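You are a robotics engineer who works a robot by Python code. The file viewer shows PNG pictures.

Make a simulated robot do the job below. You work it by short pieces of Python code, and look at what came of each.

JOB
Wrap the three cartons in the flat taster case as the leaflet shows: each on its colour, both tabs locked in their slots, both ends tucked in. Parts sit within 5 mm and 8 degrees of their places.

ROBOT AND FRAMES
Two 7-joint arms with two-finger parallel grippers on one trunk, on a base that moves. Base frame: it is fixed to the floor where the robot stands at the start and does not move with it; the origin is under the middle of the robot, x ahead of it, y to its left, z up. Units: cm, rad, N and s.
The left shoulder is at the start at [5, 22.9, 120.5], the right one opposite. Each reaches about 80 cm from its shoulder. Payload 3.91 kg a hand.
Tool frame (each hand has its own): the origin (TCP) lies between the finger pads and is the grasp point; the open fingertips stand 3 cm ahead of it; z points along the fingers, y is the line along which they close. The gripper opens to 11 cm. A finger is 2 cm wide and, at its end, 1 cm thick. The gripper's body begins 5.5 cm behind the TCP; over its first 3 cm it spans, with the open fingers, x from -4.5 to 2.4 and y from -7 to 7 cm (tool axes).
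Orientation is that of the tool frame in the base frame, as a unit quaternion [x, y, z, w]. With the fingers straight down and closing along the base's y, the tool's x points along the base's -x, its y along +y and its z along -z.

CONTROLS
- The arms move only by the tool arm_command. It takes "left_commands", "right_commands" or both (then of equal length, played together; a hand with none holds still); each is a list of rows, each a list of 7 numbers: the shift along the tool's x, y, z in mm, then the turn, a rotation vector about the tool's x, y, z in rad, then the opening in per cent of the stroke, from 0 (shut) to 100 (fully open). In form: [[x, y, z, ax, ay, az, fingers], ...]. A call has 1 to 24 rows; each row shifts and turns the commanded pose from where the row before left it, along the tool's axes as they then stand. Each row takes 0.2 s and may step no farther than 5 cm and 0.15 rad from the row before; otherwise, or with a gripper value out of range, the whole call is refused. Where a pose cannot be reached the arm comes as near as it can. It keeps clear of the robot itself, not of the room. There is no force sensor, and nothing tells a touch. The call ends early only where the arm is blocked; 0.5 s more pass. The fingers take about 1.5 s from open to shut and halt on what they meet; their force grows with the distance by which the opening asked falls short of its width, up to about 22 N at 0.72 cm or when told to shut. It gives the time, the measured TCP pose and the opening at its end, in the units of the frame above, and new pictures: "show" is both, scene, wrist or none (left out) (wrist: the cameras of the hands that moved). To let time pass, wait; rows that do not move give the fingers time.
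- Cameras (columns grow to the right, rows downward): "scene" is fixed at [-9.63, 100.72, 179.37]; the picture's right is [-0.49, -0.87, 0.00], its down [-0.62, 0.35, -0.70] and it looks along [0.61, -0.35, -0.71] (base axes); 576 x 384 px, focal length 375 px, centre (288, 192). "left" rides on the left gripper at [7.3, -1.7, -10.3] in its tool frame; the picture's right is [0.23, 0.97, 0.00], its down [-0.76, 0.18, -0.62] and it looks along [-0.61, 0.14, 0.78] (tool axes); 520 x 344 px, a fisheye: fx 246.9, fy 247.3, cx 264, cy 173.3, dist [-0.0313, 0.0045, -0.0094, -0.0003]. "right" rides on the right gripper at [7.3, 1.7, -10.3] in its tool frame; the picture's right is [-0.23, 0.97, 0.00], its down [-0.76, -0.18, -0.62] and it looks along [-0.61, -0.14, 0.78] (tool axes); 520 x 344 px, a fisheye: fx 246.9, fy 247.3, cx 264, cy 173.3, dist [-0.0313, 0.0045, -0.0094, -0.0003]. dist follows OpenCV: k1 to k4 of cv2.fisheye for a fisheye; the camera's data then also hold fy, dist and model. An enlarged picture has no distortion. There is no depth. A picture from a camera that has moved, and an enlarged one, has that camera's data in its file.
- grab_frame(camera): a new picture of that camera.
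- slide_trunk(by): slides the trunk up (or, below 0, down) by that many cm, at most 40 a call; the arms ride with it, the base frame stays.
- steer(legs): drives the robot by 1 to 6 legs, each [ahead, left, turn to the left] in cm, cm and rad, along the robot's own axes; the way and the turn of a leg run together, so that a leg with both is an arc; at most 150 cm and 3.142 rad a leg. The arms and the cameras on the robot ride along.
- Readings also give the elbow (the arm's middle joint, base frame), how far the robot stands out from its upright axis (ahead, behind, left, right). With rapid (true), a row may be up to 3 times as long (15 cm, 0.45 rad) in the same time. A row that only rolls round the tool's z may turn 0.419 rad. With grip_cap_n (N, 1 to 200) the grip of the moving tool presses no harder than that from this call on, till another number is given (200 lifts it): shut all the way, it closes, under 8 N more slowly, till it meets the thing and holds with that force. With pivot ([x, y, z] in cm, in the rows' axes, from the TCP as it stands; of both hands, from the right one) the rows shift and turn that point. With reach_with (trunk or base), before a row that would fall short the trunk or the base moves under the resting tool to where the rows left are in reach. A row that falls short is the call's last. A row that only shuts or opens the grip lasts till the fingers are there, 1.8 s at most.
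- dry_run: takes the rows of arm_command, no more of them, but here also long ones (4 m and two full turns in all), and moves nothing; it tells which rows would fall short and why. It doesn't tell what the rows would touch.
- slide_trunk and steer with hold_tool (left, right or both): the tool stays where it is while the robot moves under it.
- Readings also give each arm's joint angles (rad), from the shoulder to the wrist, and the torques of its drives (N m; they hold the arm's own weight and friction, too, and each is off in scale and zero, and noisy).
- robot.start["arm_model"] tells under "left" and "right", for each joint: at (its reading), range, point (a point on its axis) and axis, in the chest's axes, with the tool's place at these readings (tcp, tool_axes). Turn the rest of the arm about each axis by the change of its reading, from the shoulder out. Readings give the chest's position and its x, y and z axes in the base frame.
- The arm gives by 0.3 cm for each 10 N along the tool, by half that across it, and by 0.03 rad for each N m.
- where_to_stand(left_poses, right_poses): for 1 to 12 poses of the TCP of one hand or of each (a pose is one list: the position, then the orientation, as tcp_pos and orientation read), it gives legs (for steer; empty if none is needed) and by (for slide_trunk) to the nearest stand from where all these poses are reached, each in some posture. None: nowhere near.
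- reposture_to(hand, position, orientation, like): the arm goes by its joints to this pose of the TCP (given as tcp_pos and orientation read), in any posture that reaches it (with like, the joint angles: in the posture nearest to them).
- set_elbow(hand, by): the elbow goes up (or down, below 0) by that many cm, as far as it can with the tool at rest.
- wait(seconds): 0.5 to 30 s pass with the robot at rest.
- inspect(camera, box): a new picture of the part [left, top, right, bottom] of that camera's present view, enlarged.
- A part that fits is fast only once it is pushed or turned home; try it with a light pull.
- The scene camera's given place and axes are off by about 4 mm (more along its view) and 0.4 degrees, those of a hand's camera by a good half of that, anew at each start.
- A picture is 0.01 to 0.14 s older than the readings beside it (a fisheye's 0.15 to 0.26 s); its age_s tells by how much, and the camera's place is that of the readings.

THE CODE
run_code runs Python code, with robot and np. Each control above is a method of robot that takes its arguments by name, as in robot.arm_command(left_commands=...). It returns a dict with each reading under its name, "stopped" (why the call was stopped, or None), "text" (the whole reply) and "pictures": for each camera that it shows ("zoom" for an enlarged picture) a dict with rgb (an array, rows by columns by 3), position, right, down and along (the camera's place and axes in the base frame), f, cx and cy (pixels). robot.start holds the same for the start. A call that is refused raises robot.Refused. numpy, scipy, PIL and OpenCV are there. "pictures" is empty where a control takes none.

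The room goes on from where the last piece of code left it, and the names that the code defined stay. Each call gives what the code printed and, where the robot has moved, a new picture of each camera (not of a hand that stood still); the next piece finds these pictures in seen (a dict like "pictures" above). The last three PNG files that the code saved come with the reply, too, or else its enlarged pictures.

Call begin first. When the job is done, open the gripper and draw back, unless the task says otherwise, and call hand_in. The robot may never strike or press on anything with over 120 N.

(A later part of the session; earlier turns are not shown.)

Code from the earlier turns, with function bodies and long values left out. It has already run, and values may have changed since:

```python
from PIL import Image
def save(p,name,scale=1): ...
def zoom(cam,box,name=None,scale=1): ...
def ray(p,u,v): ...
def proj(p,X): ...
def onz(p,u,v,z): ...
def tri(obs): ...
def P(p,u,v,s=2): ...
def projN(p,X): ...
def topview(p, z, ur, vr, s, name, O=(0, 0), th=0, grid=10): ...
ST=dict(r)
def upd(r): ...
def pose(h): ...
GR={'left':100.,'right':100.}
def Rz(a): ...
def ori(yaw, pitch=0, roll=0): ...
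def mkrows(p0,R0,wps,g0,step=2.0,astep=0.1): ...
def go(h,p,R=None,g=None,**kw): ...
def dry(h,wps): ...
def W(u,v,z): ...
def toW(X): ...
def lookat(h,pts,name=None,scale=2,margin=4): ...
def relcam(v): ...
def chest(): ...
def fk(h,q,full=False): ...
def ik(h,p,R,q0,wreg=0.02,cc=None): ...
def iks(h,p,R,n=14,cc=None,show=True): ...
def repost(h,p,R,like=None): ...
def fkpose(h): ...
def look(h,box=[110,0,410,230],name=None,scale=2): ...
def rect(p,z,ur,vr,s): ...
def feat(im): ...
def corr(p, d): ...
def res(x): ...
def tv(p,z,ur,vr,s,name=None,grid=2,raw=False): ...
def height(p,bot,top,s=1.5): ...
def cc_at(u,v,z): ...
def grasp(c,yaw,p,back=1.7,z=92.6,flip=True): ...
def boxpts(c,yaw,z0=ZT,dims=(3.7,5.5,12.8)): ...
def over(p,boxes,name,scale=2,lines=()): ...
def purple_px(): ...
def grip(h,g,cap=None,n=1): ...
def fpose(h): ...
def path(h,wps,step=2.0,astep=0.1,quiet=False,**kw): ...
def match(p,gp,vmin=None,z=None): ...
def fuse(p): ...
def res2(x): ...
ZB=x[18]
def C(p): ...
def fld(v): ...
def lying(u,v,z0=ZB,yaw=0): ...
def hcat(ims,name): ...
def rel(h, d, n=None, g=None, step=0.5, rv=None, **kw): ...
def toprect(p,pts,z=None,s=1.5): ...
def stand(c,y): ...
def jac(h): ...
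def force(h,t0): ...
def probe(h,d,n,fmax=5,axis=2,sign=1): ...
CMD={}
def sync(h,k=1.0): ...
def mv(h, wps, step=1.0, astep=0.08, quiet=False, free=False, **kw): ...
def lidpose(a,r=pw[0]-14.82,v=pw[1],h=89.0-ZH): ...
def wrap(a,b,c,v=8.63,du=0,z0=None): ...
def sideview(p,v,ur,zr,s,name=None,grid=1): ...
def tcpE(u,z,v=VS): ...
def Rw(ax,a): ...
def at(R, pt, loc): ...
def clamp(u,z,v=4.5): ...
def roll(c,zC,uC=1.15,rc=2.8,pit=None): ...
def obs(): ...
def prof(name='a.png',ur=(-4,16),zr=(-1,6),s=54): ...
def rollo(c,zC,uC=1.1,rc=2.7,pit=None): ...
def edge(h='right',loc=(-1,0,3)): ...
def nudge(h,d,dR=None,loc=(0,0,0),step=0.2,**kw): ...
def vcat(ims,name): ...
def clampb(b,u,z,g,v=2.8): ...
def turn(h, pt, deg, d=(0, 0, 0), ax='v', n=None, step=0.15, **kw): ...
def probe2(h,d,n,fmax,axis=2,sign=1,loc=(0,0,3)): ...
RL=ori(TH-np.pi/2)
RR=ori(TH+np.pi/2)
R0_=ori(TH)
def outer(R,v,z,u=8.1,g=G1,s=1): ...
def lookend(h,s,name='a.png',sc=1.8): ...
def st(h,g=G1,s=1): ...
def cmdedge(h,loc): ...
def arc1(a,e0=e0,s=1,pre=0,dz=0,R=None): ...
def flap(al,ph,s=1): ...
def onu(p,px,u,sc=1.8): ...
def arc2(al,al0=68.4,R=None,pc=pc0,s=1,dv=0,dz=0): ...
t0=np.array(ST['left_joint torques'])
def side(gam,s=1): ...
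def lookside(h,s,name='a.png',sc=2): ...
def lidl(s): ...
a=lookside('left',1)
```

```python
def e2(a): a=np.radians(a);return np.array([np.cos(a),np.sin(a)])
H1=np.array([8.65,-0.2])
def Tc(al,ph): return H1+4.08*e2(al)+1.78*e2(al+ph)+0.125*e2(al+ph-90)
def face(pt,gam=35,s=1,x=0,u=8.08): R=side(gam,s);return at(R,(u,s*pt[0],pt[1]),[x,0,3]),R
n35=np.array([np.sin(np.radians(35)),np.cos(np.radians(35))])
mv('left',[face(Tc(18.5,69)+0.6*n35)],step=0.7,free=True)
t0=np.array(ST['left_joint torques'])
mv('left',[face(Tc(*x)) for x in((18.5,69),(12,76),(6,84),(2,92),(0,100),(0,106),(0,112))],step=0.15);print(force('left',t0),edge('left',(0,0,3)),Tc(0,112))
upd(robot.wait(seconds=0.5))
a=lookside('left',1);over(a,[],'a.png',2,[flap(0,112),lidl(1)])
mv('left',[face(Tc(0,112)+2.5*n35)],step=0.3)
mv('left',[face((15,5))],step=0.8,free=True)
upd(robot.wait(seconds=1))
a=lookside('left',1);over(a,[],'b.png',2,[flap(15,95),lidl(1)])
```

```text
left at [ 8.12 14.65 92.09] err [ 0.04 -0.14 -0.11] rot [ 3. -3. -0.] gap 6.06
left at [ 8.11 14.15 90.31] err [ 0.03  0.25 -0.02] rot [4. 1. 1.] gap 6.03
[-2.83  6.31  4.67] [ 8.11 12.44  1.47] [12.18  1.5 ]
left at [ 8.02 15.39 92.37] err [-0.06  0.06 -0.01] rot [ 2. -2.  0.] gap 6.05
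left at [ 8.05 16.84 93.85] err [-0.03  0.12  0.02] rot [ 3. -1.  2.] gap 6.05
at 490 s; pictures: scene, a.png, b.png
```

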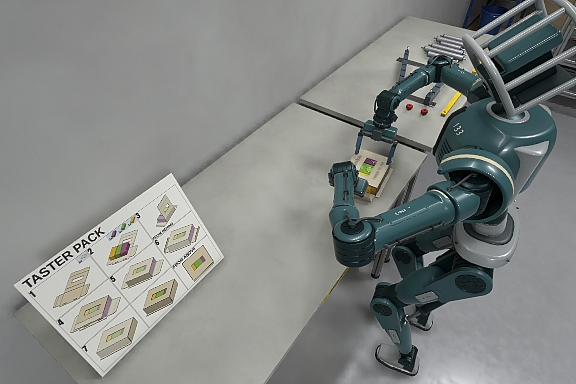

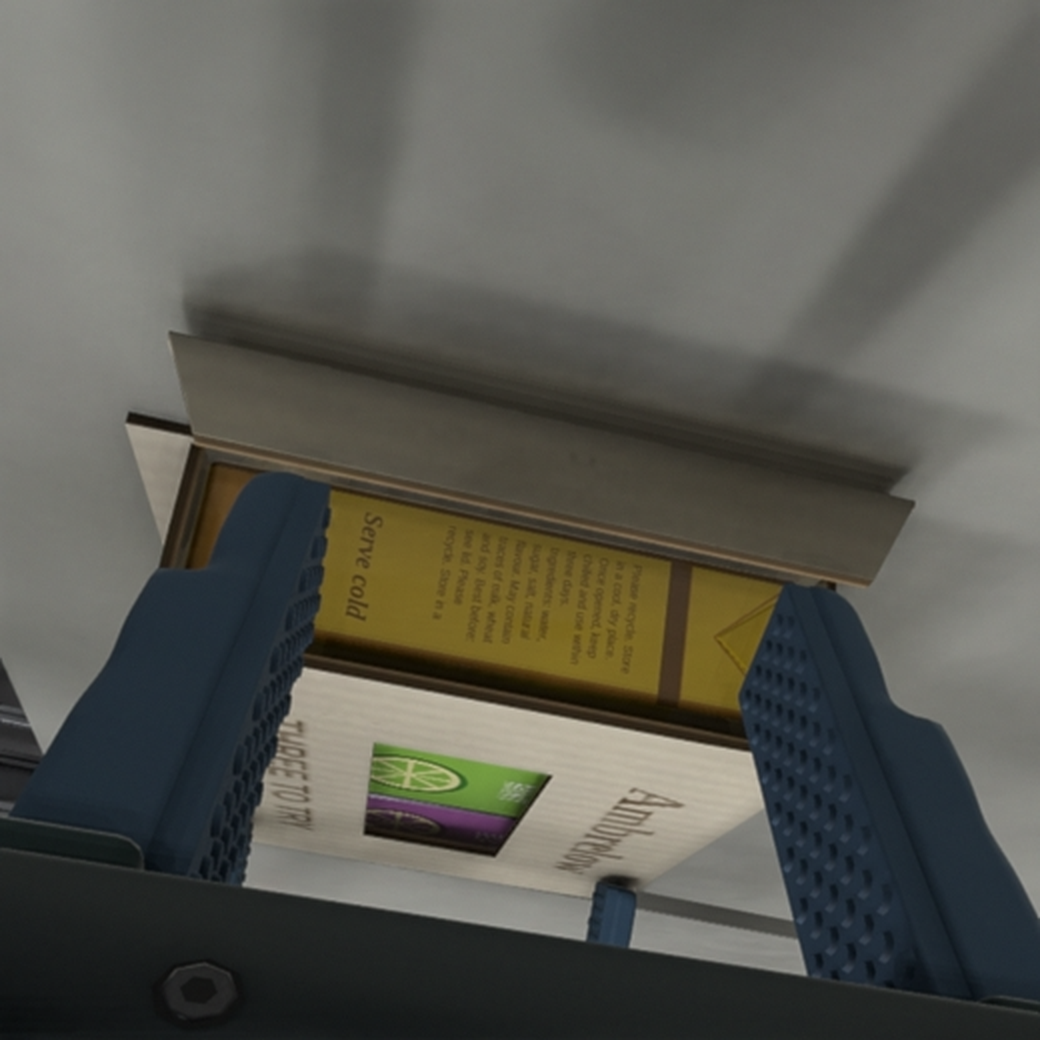

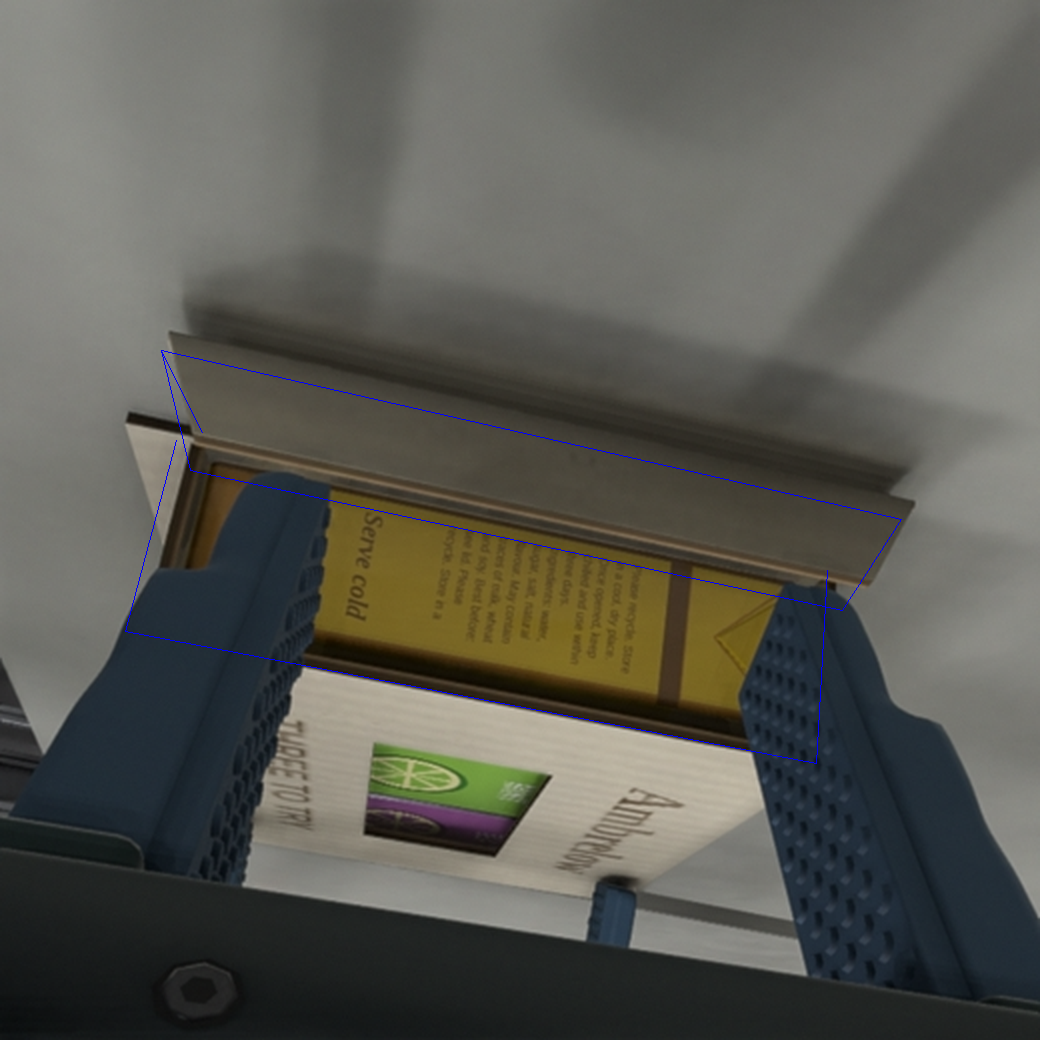

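```python
cmp=np.array([-0.25,0.0])
mv('left',[face(Tc(10,79)+0.5*n35)],step=0.7,free=True)
t0=np.array(ST['left_joint torques'])
mv('left',[face(Tc(10,79)),face(Tc(4,88)),face(Tc(0,98)+0.6*cmp)]+[face(Tc(0,ph)+cmp) for ph in(106,112,118,124)],step=0.15);print(force('left',t0),edge('left',(0,0,3)),Tc(0,124))
upd(robot.wait(seconds=0.5))
a=lookside('left',1,None);over(a,[],'a.png',2,[flap(0,124),lidl(1)])
mv('left',[face(Tc(0,124)+2.5*n35)],step=0.3)
mv('left',[face((15,5))],step=0.8,free=True)
upd(robot.wait(seconds=1))
a=lookside('left',1,None);over(a,[],'b.png',2,[flap(10,95),lidl(1)])
mv('left',[(W(8.08,19,96),side(15)),(W(6,13,96),R0_)],step=1.5,astep=0.14,free=True)
upd(robot.wait(seconds=0.6))
b=lookend('left',1,None);over(b,[],'c.png',1.8,[flap(10,95),lidl(1)])
```

```text
left at [ 7.87 14.9  91.46] err [-0.21  0.07 -0.07] rot [ 2. -1.  2.] gap 6.05
left at [ 8.14 13.52 90.29] err [0.06 0.22 0.11] rot [-0.  3.  2.] gap 6.01
[-0.93  5.17  3.67] [ 8.14 11.8   1.45] [11.84  1.35]
left at [ 8.21 15.08 92.21] err [ 0.13  0.09 -0.02] rot [-2.  5.  1.] gap 6.0
left at [ 8.2  16.76 93.84] err [0.12 0.04 0.  ] rot [-2.  5.  1.] gap 6.0
left at [ 6.03 13.14 95.9 ] err [ 0.03  0.14 -0.1 ] rot [-3. -1. -3.] gap 6.0
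at 505 s; pictures: scene, left, a.png, b.png, c.png
```

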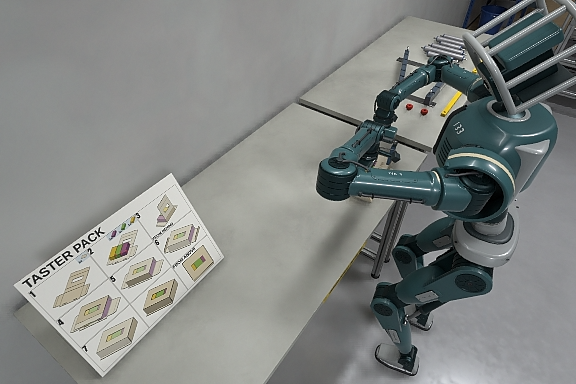

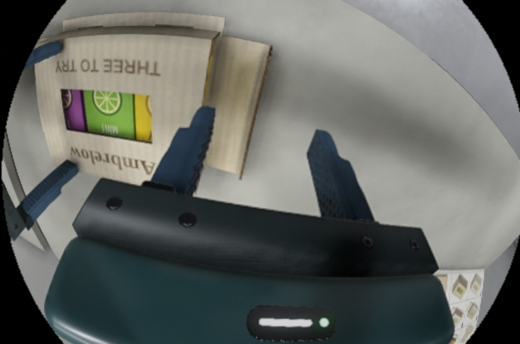

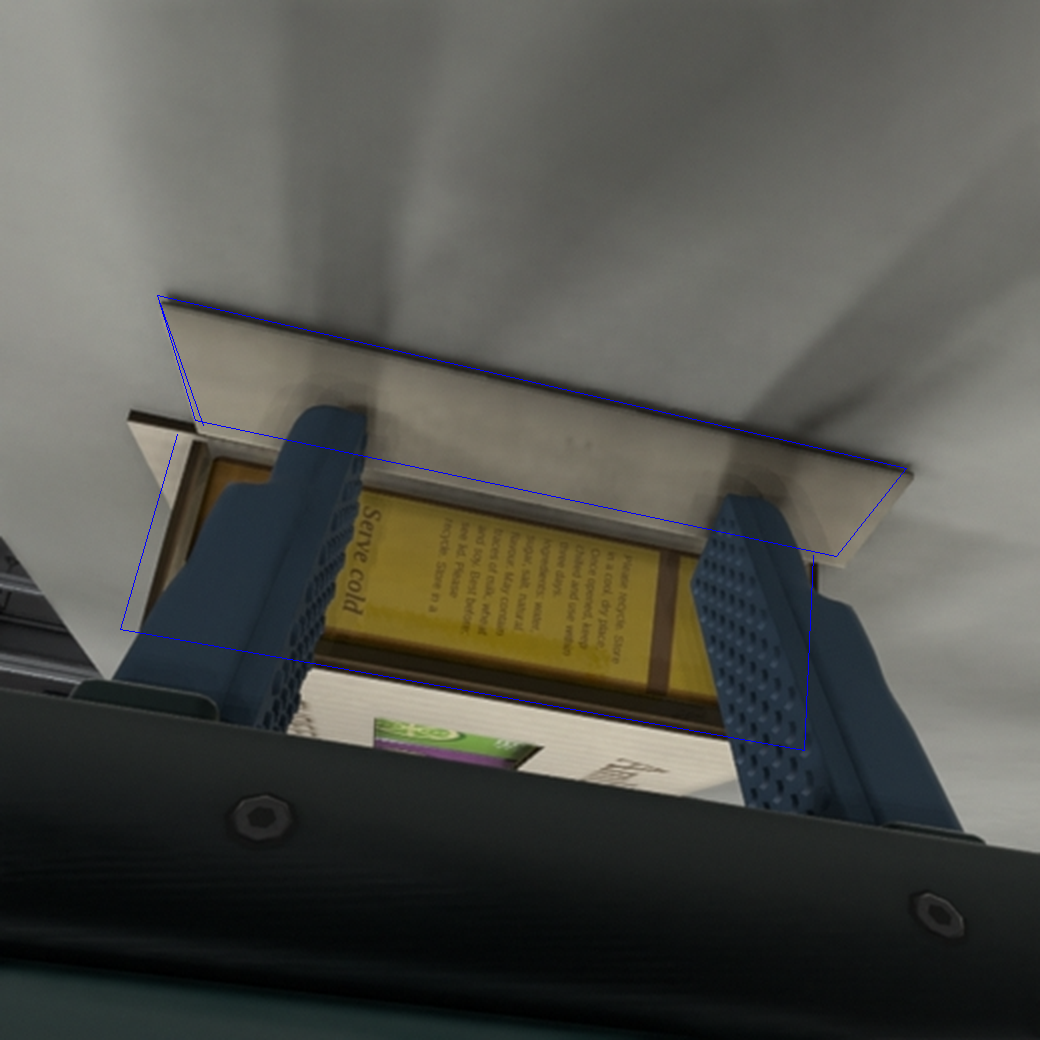

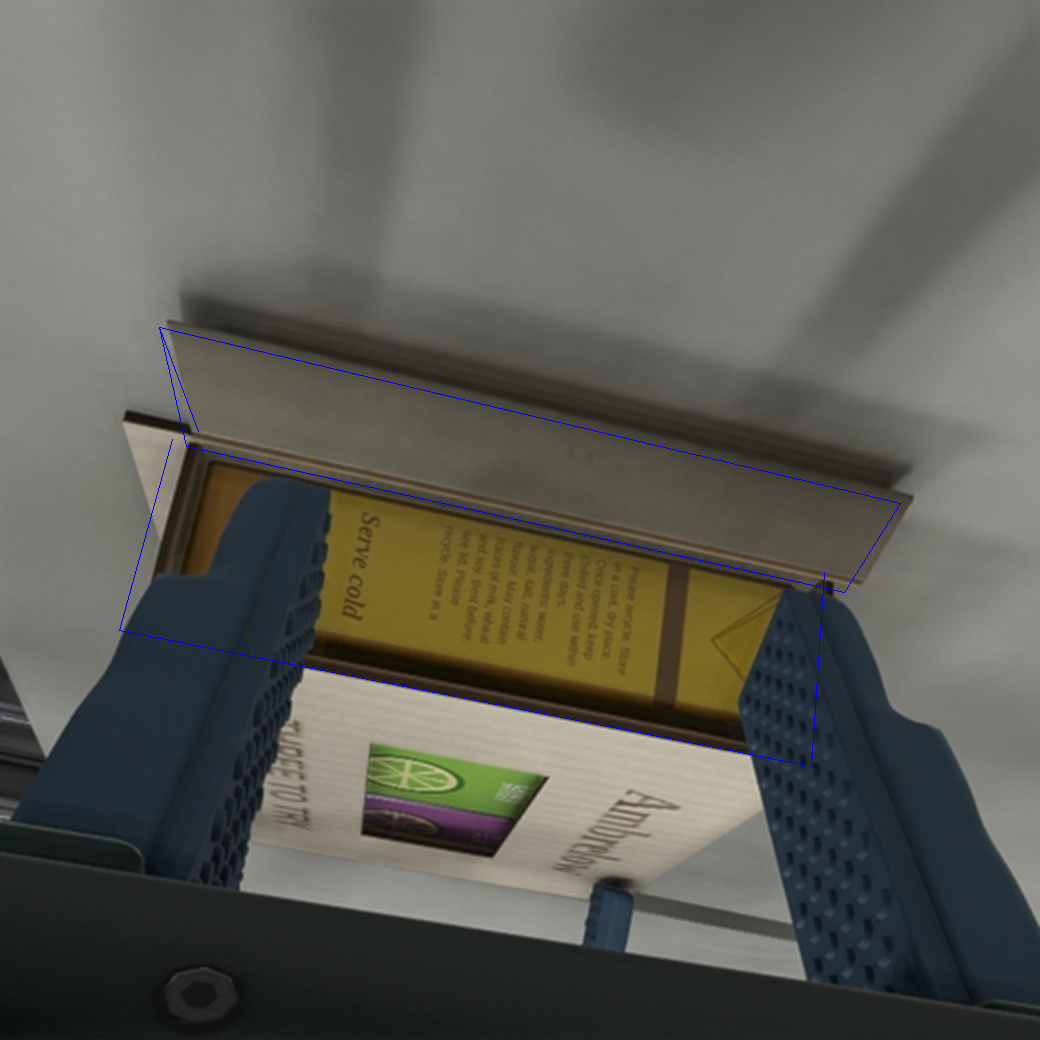

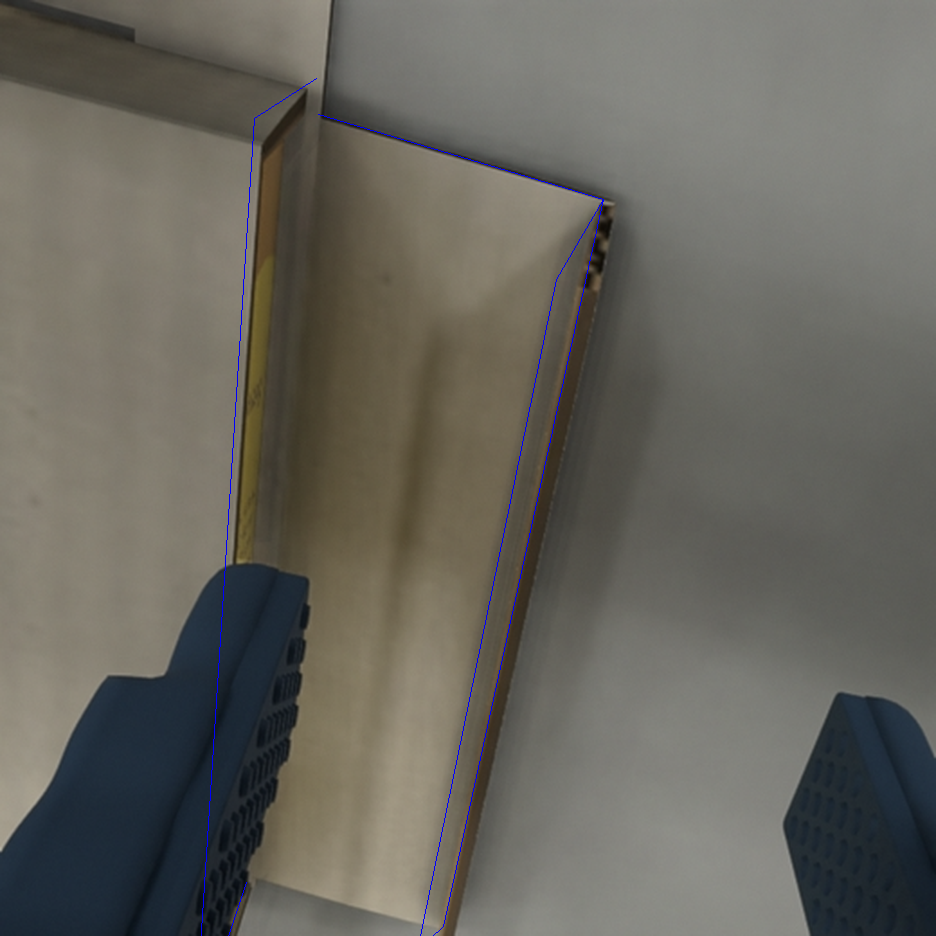

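```python
def flap2(al,ph,s=1):
    P1=H1+4.08*e2(al);P2=P1+1.78*e2(al+ph)
    return [W(u,s*p[0],ZB+p[1]) for u,p in((1.56,H1),(1.56,P1),(2.33,P2),(13.9,P2),(14.66,P1),(1.56,P1))]
def fold(h,s,al0,ph0,ph1,dwell):
    mv(h,[(W(8.08,s*19,96),side(15,s)),face((15,5),s=s),face(Tc(al0,ph0)+0.5*n35,s=s)],step=1.2,astep=0.14,free=True)
    t0=np.array(ST[h+'_joint torques'])
    mv(h,[face(Tc(al0,ph0),s=s),face(Tc(al0/2,ph0+8)+0.3*cmp,s=s)]+[face(Tc(0,ph)+cmp,s=s) for ph in np.linspace(ph0+18,ph1,5)],step=0.15,quiet=True)
    print(force(h,t0),edge(h,(0,0,3)),Tc(0,ph1))
    for i in range(int(dwell/2)):
        upd(robot.wait(seconds=2));print(force(h,t0),edge(h,(0,0,3)))
    mv(h,[face(Tc(0,ph1)+2.5*n35,s=s)],step=0.3,quiet=True)
    mv(h,[face((15,5),s=s)],step=0.8,free=True)
def measure(h,s,al,ph):
    upd(robot.wait(seconds=1))
    a=lookside(h,s,None);over(a,[],'b.png',2,[flap2(al,ph,s),lidl(s)])
    mv(h,[(W(8.08,s*19,96),side(15,s)),(W(6,s*13,96),R0_)],step=1.5,astep=0.14,free=True)
    upd(robot.wait(seconds=0.6))
    b=lookat(h,[W(0.5,s*8,ZB+4.3),W(0.5,s*14,ZB),W(6,s*14,ZB),W(6,s*8,ZB+4.3)]);over(b,[],'c.png',1.8,[flap2(al,ph,s),lidl(s)]);return a,b
fold('left',1,8,86,122,8)
a,b=measure('left',1,5,100)
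```

```text
left at [ 8.19 14.54 91.46] err [ 0.11 -0.16  0.07] rot [-4. -1. -3.] gap 6.0
[0.42 4.73 3.03] [ 8.01 11.77  1.52] [11.89  1.38]
[0.53 4.15 2.36] [ 8.01 11.76  1.52]
[1.19 3.22 1.7 ] [ 8.01 11.76  1.51]
[0.63 3.9  2.41] [ 8.01 11.76  1.51]
[0.76 2.69 1.49] [ 8.01 11.75  1.51]
left at [ 7.98 16.74 93.83] err [-0.1   0.02 -0.01] rot [ 3.  2. -5.] gap 6.0
left at [ 5.93 13.01 95.9 ] err [-0.07  0.01 -0.1 ] rot [ 1. -2.  3.] gap 6.0
at 528 s; pictures: scene, b.png, c.png
```

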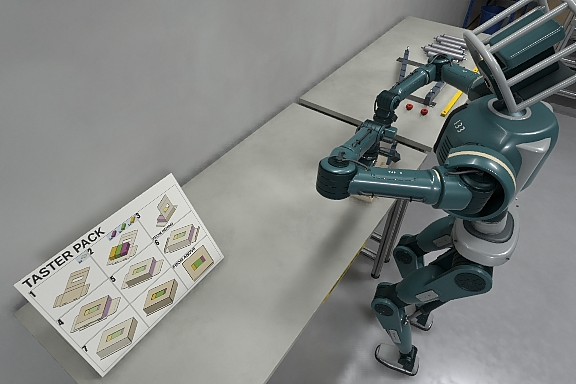

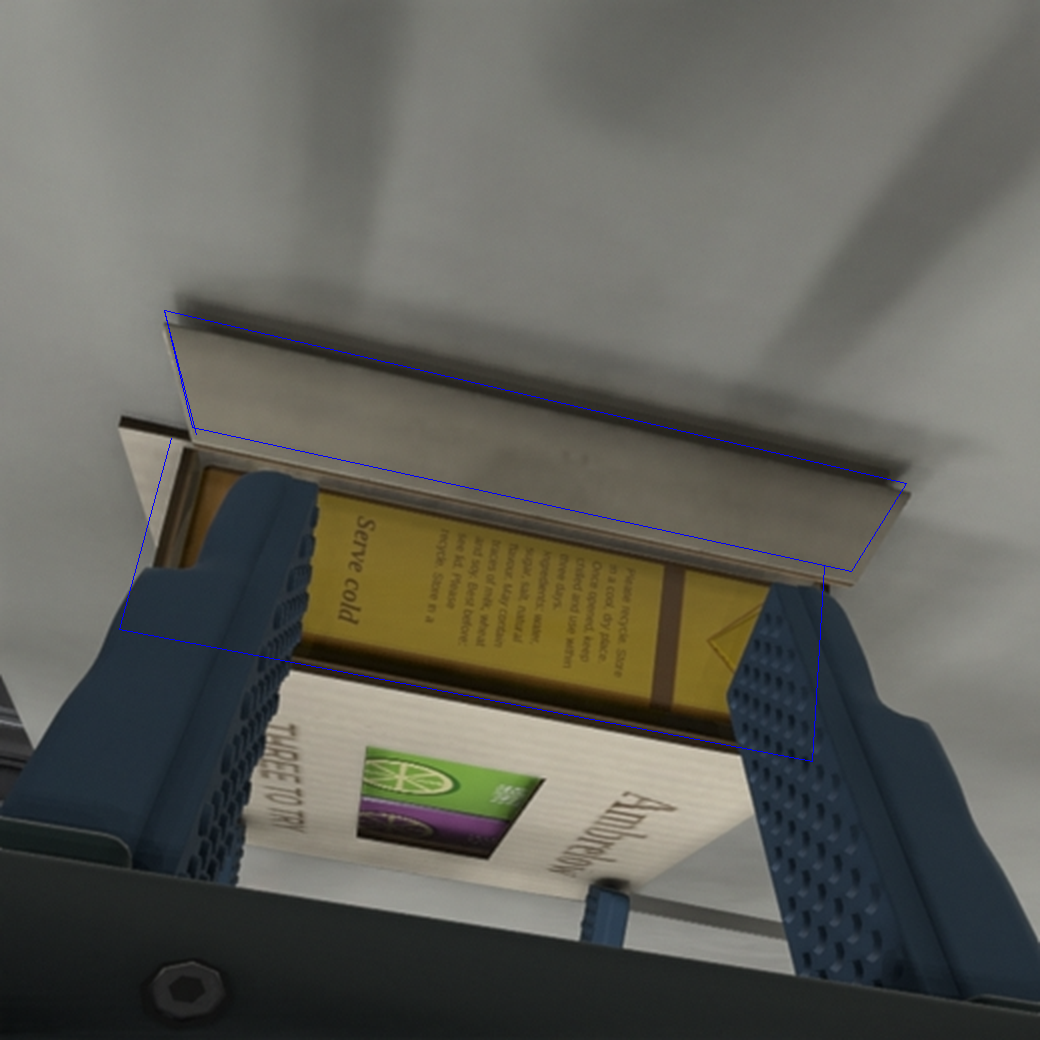

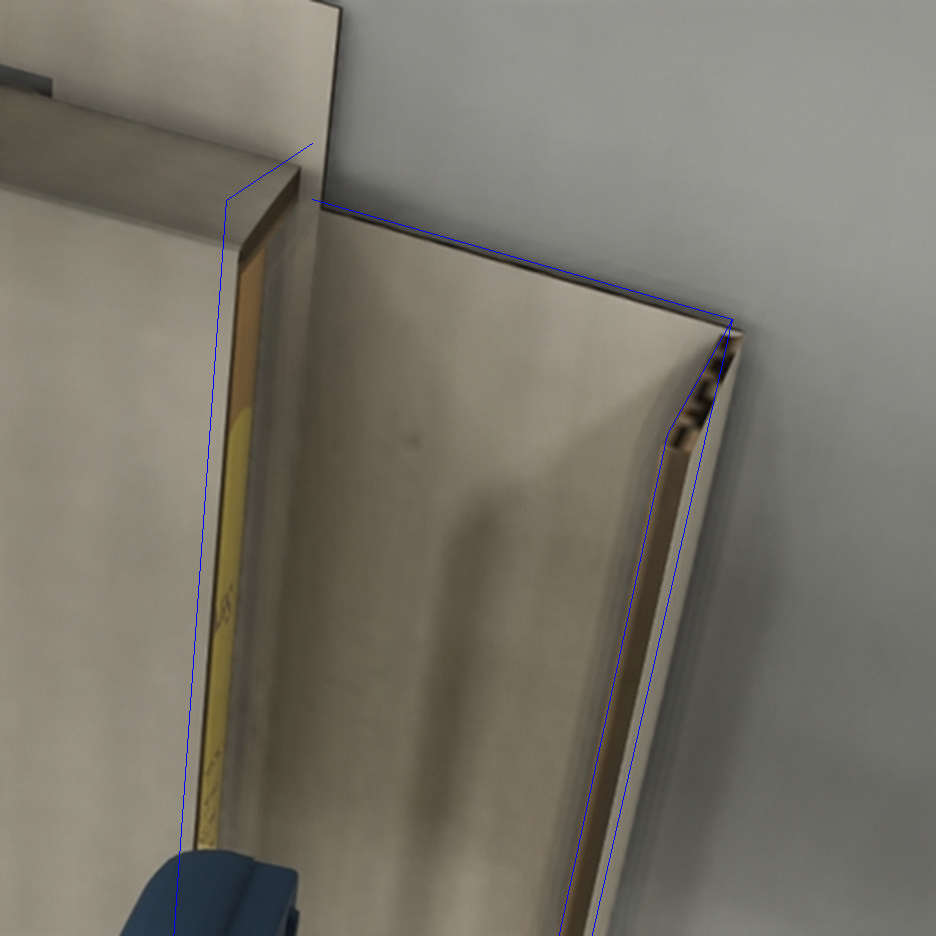

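```python
def Hc(al): return H1+4.08*e2(al)+0.16*e2(al-45)
def wallpose(al,gam,d,pre=0,s=1,u=8.1):
    if al<=90-gam: E=Hc(al)+d*np.array([-np.sin(np.radians(gam)),-np.cos(np.radians(gam))])
    else: E=H1+(4.15-d)*e2(al)+0.125*e2(al-90)
    return face(E-[pre,0],gam,s,x=-1,u=u)
mv('left',[(W(8.08,17,95),side(3)),face((13.6,1.0),3,x=-1),face((13.4,-0.15),3,x=-1)],step=1.0,astep=0.14,free=True);print(edge('left',(-1,0,3)))
t0=np.array(ST['left_joint torques'])
mv('left',[wallpose(6,3,0.3,0.35)],step=0.1);print(edge('left',(-1,0,3)),force('left',t0))
for al,gam,d,pre in((10,3,.3,.35),(15,4,.3,.33),(20,6,.35,.3),(26,9,.4,.25)):
    mv('left',[wallpose(al,gam,d,pre)],step=0.15,quiet=True);print(al,edge('left',(-1,0,3)),force('left',t0))
upd(robot.wait(seconds=0.4))
a=lookside('left',1,None);over(a,[],'b.png',2,[flap2(26,98),lidl(1)])
```

```text
left at [ 8.06 14.45 89.1 ] err [-0.02 -0.11 -0.08] rot [-2.  3. -1.] gap 6.0
[ 8.04 13.28 -0.22]
left at [ 8.16 13.88 89.23] err [0.06 0.25 0.08] rot [7. 3. 2.] gap 6.04
[ 8.15 12.74 -0.1 ] [-2.28  8.43  1.04]
10 [ 8.25 12.76  0.2 ] [ 0.61  4.56 -1.65]
15 [ 8.21 12.65  0.46] [ 1.38  2.48 -1.37]
20 [ 8.28 12.46  0.84] [-0.23  3.92 -0.8 ]
26 [ 8.07 12.34  1.15] [ 0.05  3.08 -0.67]
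Traceback (most recent call last):
  File "code105", line 11, in <module>
    upd(robot.wait(seconds=0.4))
        ~~~~~~~~~~^^^^^^^^^^^^^
Refused: 0.4 is not a number from 0.5 to 30
at 538 s; pictures: scene, left
```

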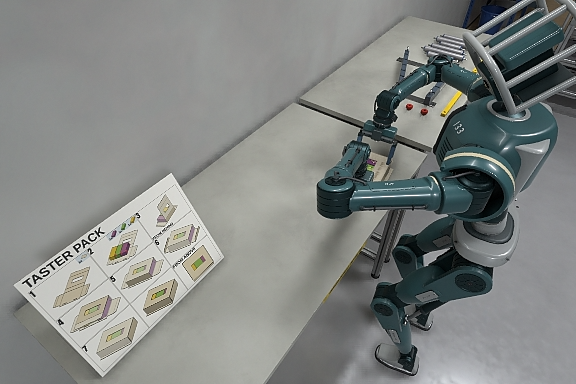

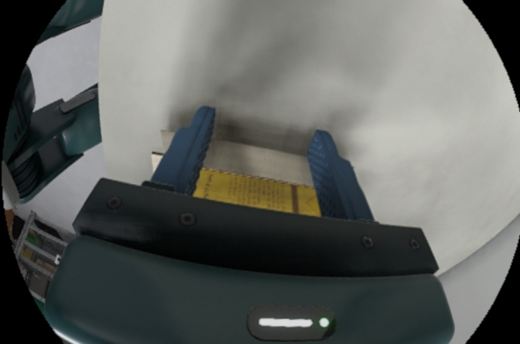

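```python
a=lookside('left',1,None);over(a,[],'a.png',2,[flap2(26,98),lidl(1)])
mv('left',[wallpose(al,gam,d,pre) for al,gam,d,pre in((32,14,.5,.15),(38,20,.6,.1),(44,26,.6,.08),(50,31,.6,.05),(55,35,.6,.05),(60,35,.6,.05))],step=0.2,astep=0.03);print(edge('left',(-1,0,3)),force('left',t0))
upd(robot.wait(seconds=0.5))
a=lookside('left',1,None);over(a,[],'b.png',2,[flap2(60,98),lidl(1)])
b=lookat('left',[W(0.5,8.6,ZB+4.6),W(0.5,11,ZB+2),W(5,11,ZB+2),W(5,8.6,ZB+4.6)],'c.png',1.6)
```

```text
left at [ 8.11 13.07 91.08] err [0.01 0.05 0.  ] rot [ 5. -5.  4.] gap 6.02
[ 8.13 10.54  2.8 ] [ 1.15  3.07 -0.92]
at 543 s; pictures: scene, left, a.png, b.png, c.png
```

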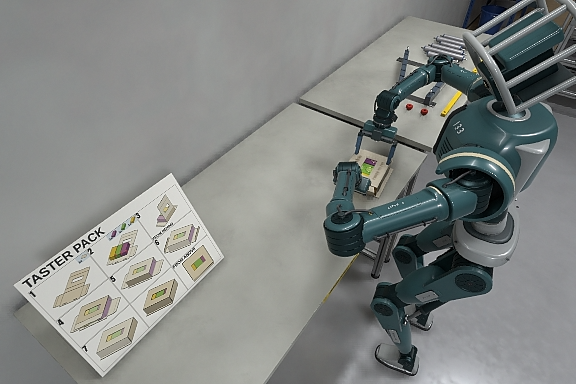

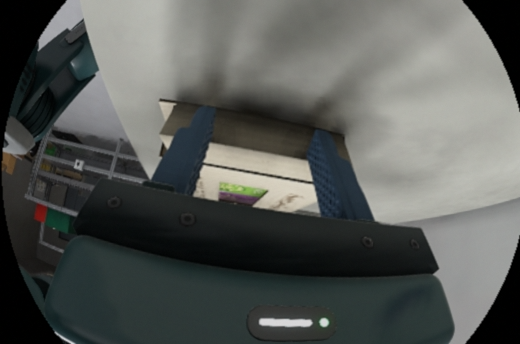

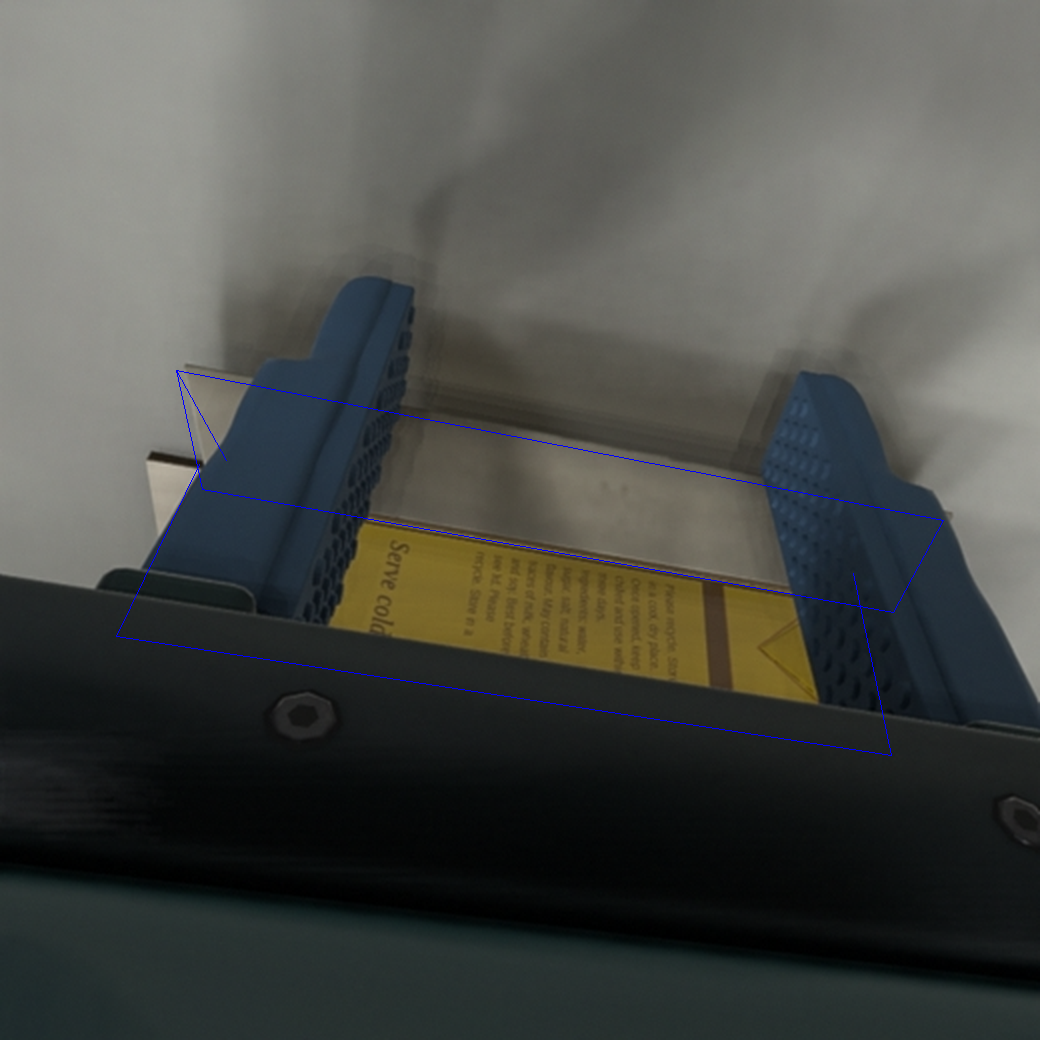

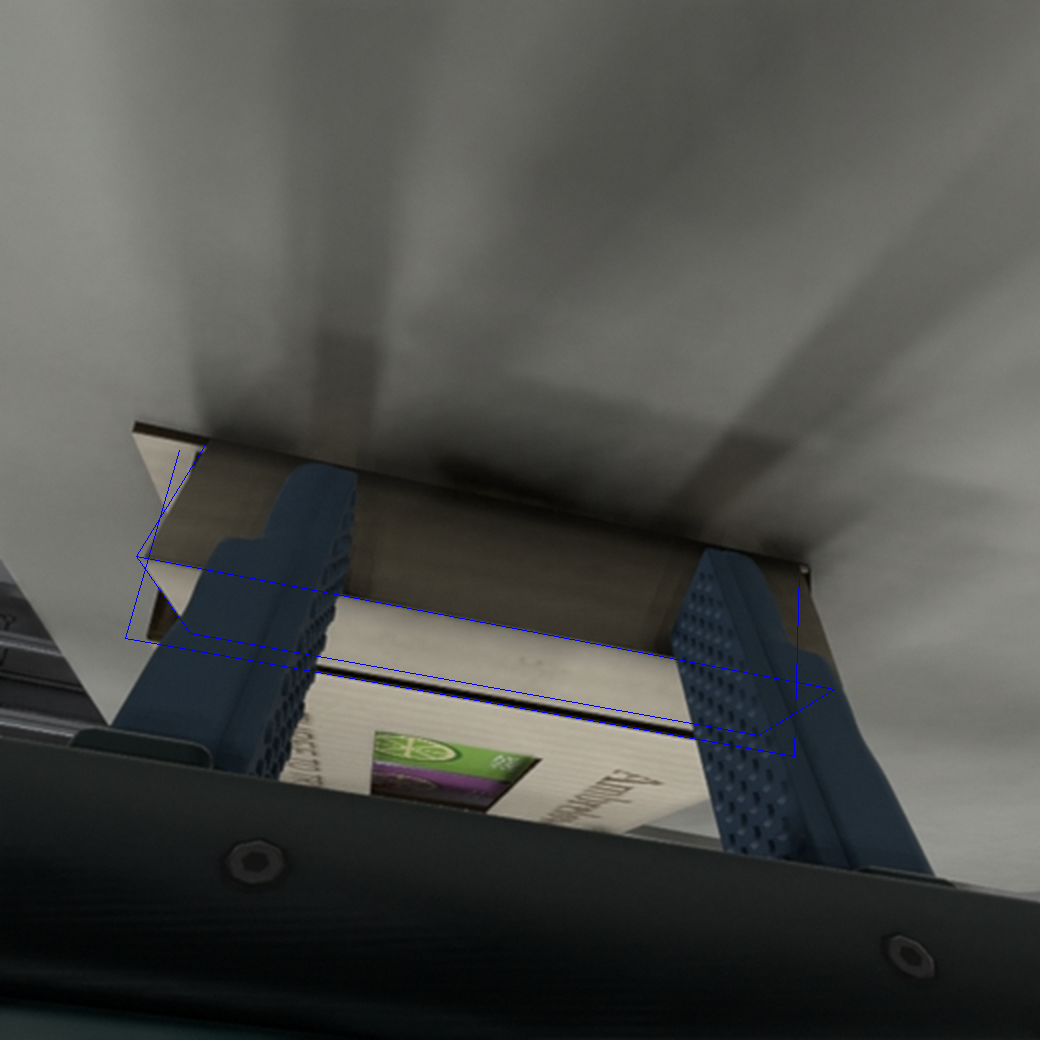

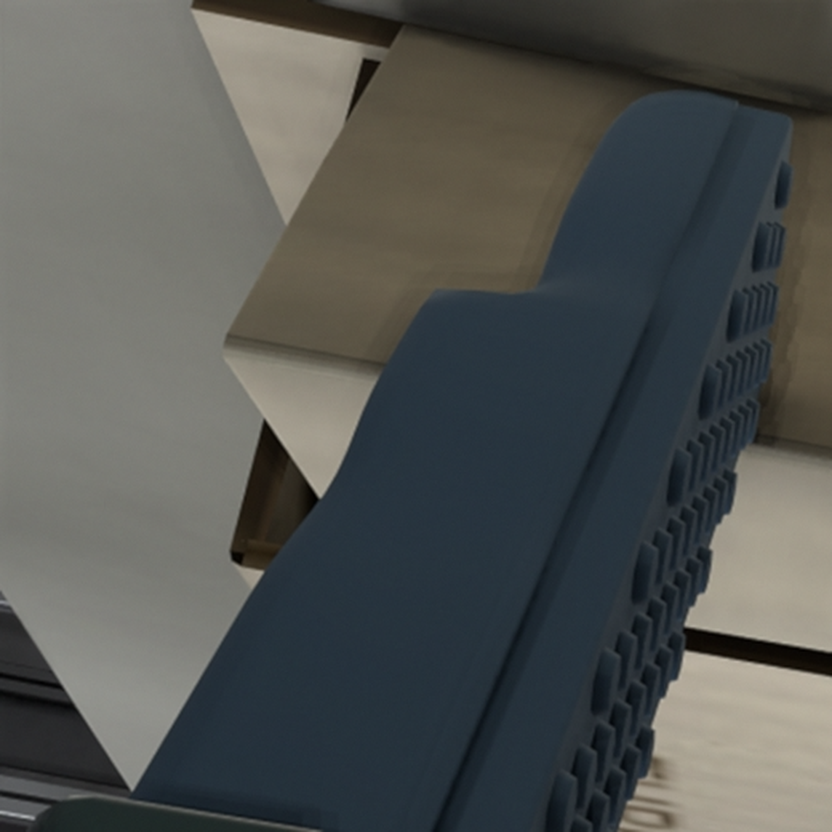

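```python
a=lookside('left',1,'a.png')
f=robot.grab_frame(camera='left')['pictures']['left'];Image.fromarray(f['rgb']).resize((1040,688)).save('b.png')
c=lookat('scene',[W(-2,-14,ZB),W(-2,16,ZB),W(17,16,ZB+8),W(17,-14,ZB+8)],'c.png',2)
print(toW(fpose('left')[0]),toW(fpose('right')[0]),GR,ST['left_finger_gap'])
```

```text
[ 8.1  13.06 91.08] [ 8.12 -5.61 93.76] {'left': 55.0, 'right': 100.0} 6.02
at 543 s; pictures: a.png, b.png, c.png
```

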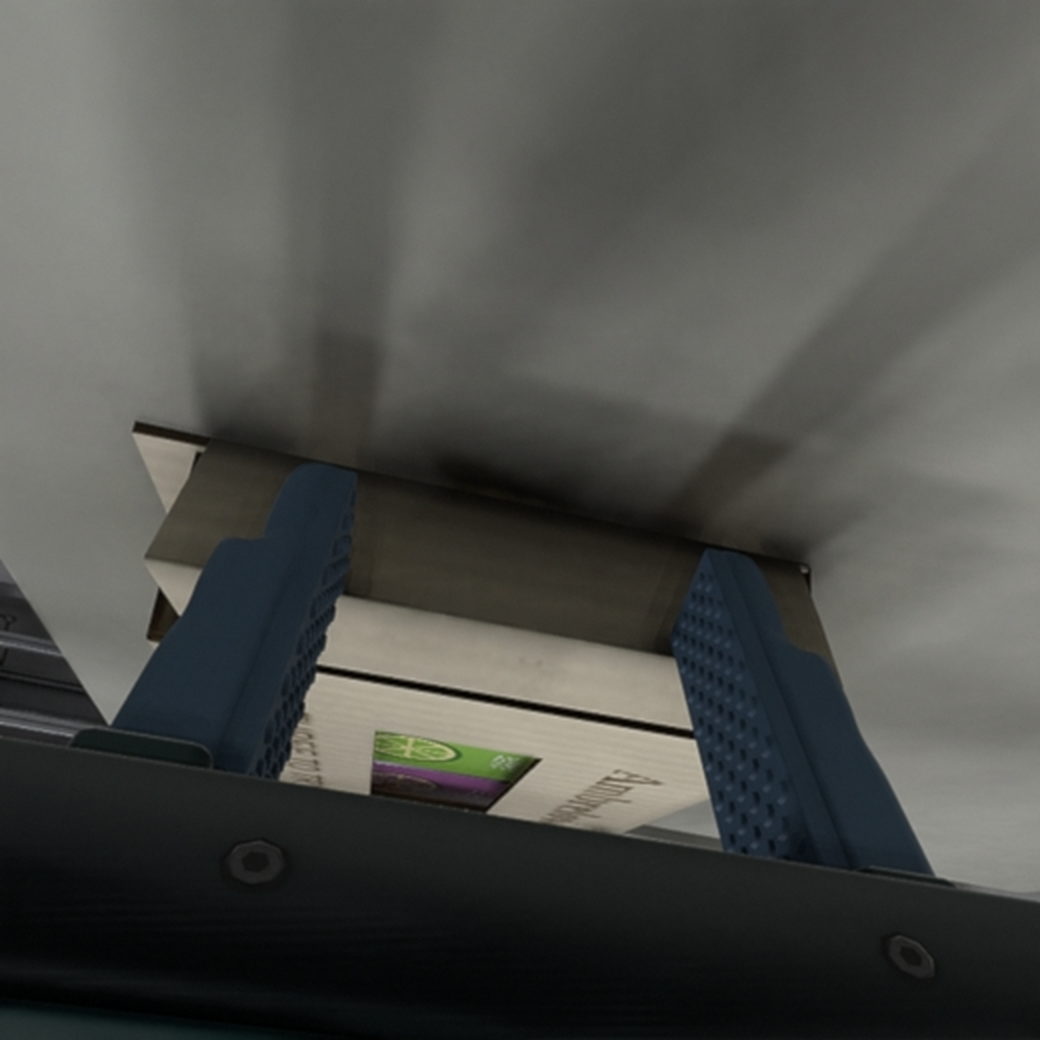

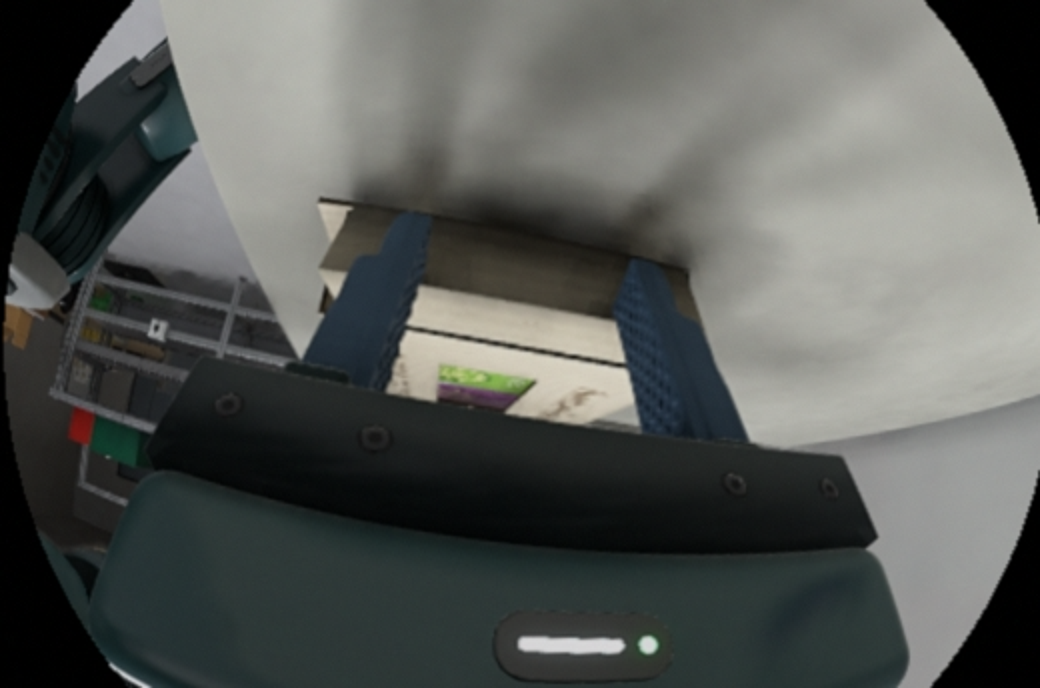

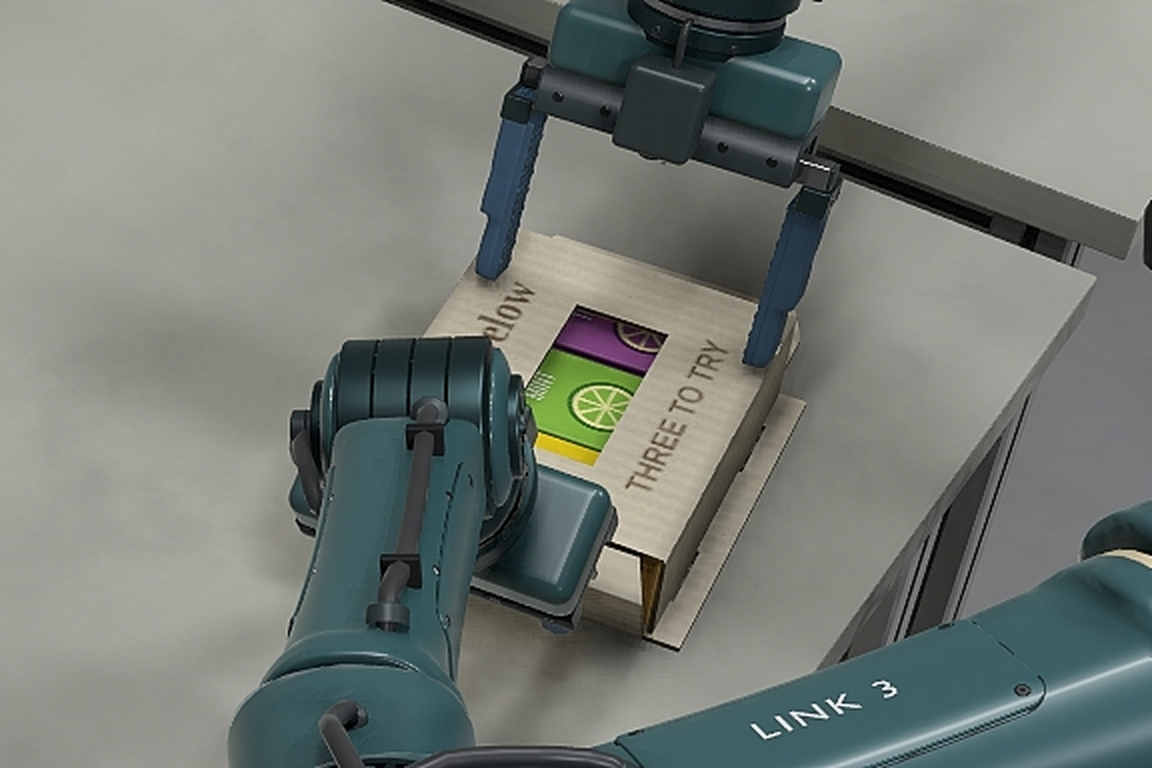

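```python
h='left'
tl0=np.array(ST['left_joint torques'])
ims=[]
for al in (63,66,69):
    mv(h,[wallpose(al,35,.6,.05)],step=0.15,quiet=True)
    upd(robot.wait(seconds=0.5))
    print(al,edge(h,(-1,0,3)),force(h,tl0),'err',toW(fpose(h)[0])-toW(CMD[h][0]))
    a=lookside('left',1,None);ims.append(a['rgb'])
Image.fromarray(np.vstack([im[int(im.shape[0]*.35):int(im.shape[0]*.85)] for im in ims])).resize((1040,1560)).save('a.png')
```

```text
63 [ 8.19 10.37  2.99] [ 0.54 -3.25 -2.2 ] err [0.08 0.04 0.09]
66 [ 8.27 10.35  2.96] [-1.    4.6  -1.06] err [ 0.16  0.18 -0.01]
69 [ 8.26 10.33  3.08] [-0.74  5.74 -3.26] err [0.16 0.32 0.04]
at 546 s; pictures: scene, a.png
```

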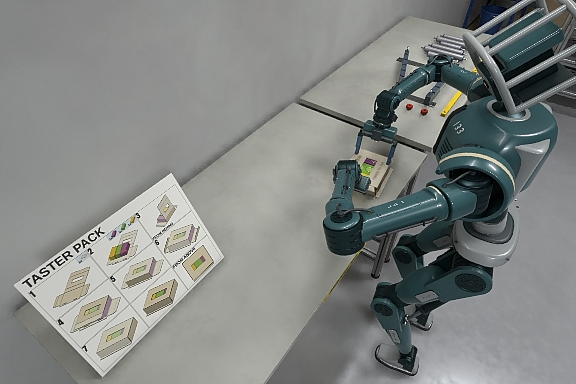

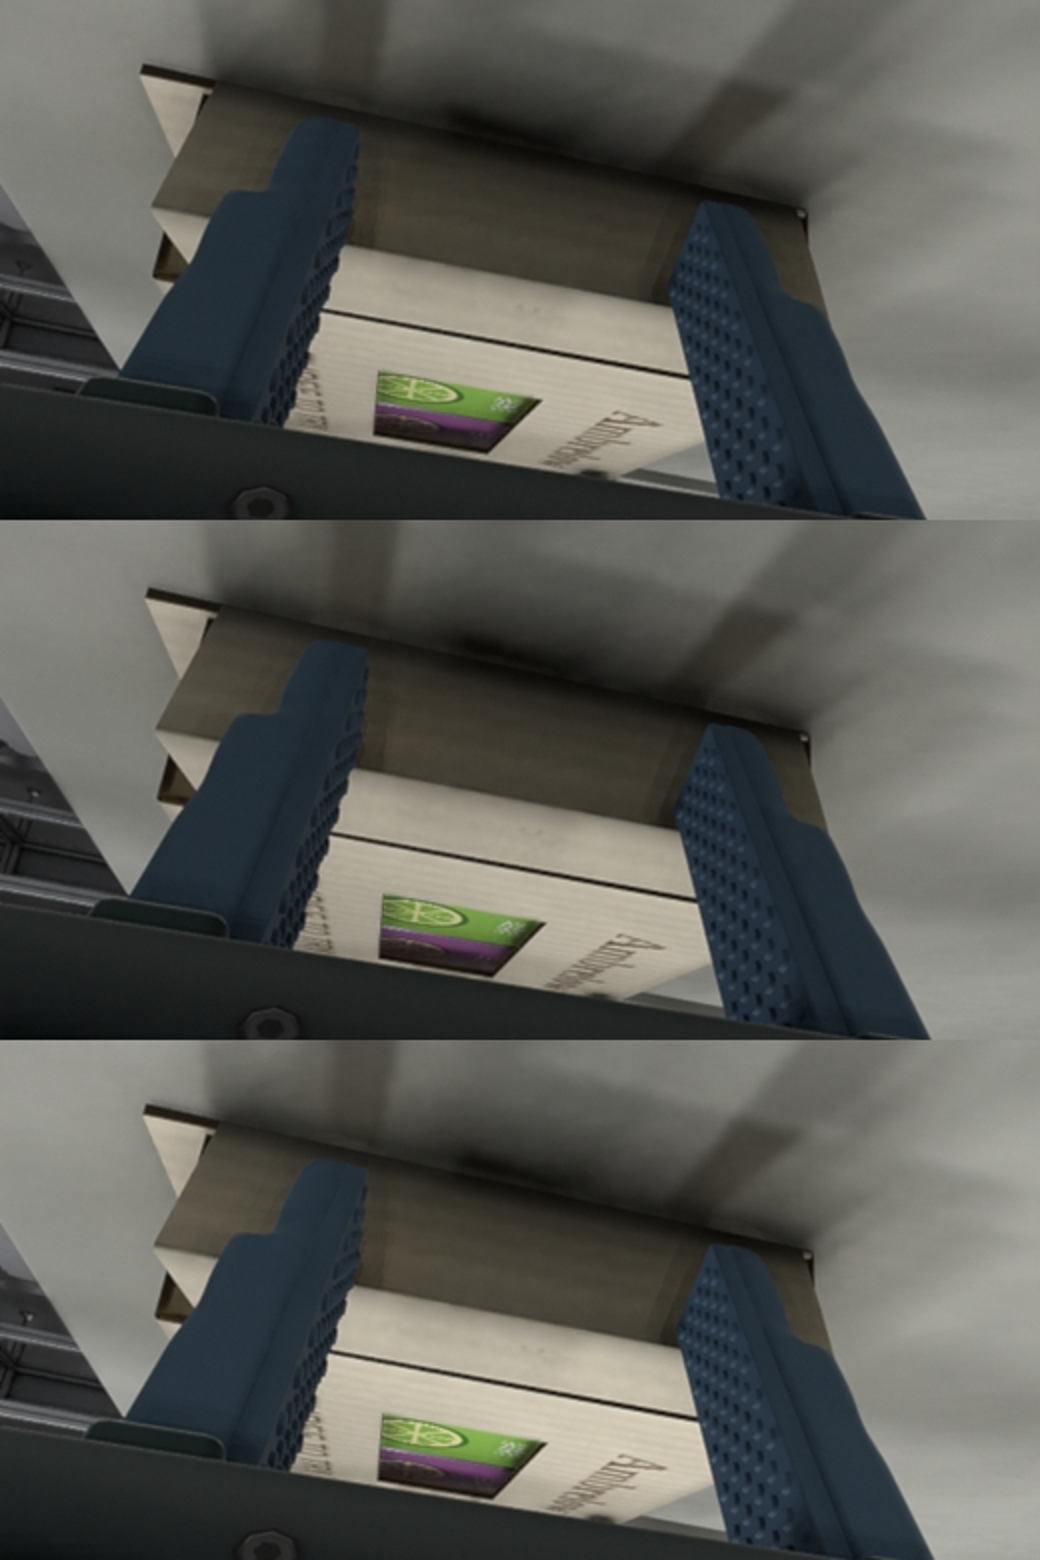

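```python
mv(h,[wallpose(60,35,.6,.05),wallpose(55,35,.6,.05),wallpose(50,31,.6,.05),wallpose(44,26,.6,.0),wallpose(38,20,.6,-.1),wallpose(32,14,.5,-0.3),wallpose(26,9,.4,-0.8)],step=0.3,quiet=True)
nudge(h,(0,1.0,0.3),step=0.4)
mv(h,[face((15,5),s=1)],step=0.8,astep=0.12,free=True)
a,b=measure(h,1,25,98)
print(n35,cmp)
```

```text
left at [ 8.18 15.79 90.77] err [0.08 0.12 0.14] rot [-1. -4.  2.] gap 6.02
left at [ 8.32 16.68 93.83] err [ 0.24 -0.04 -0.01] rot [-2. -4.  4.] gap 6.02
left at [ 5.92 13.   95.99] err [-0.08  0.   -0.01] rot [ 0.  3. -1.] gap 6.02
[0.57 0.82] [-0.25  0.  ]
at 557 s; pictures: scene, left, b.png, c.png
```

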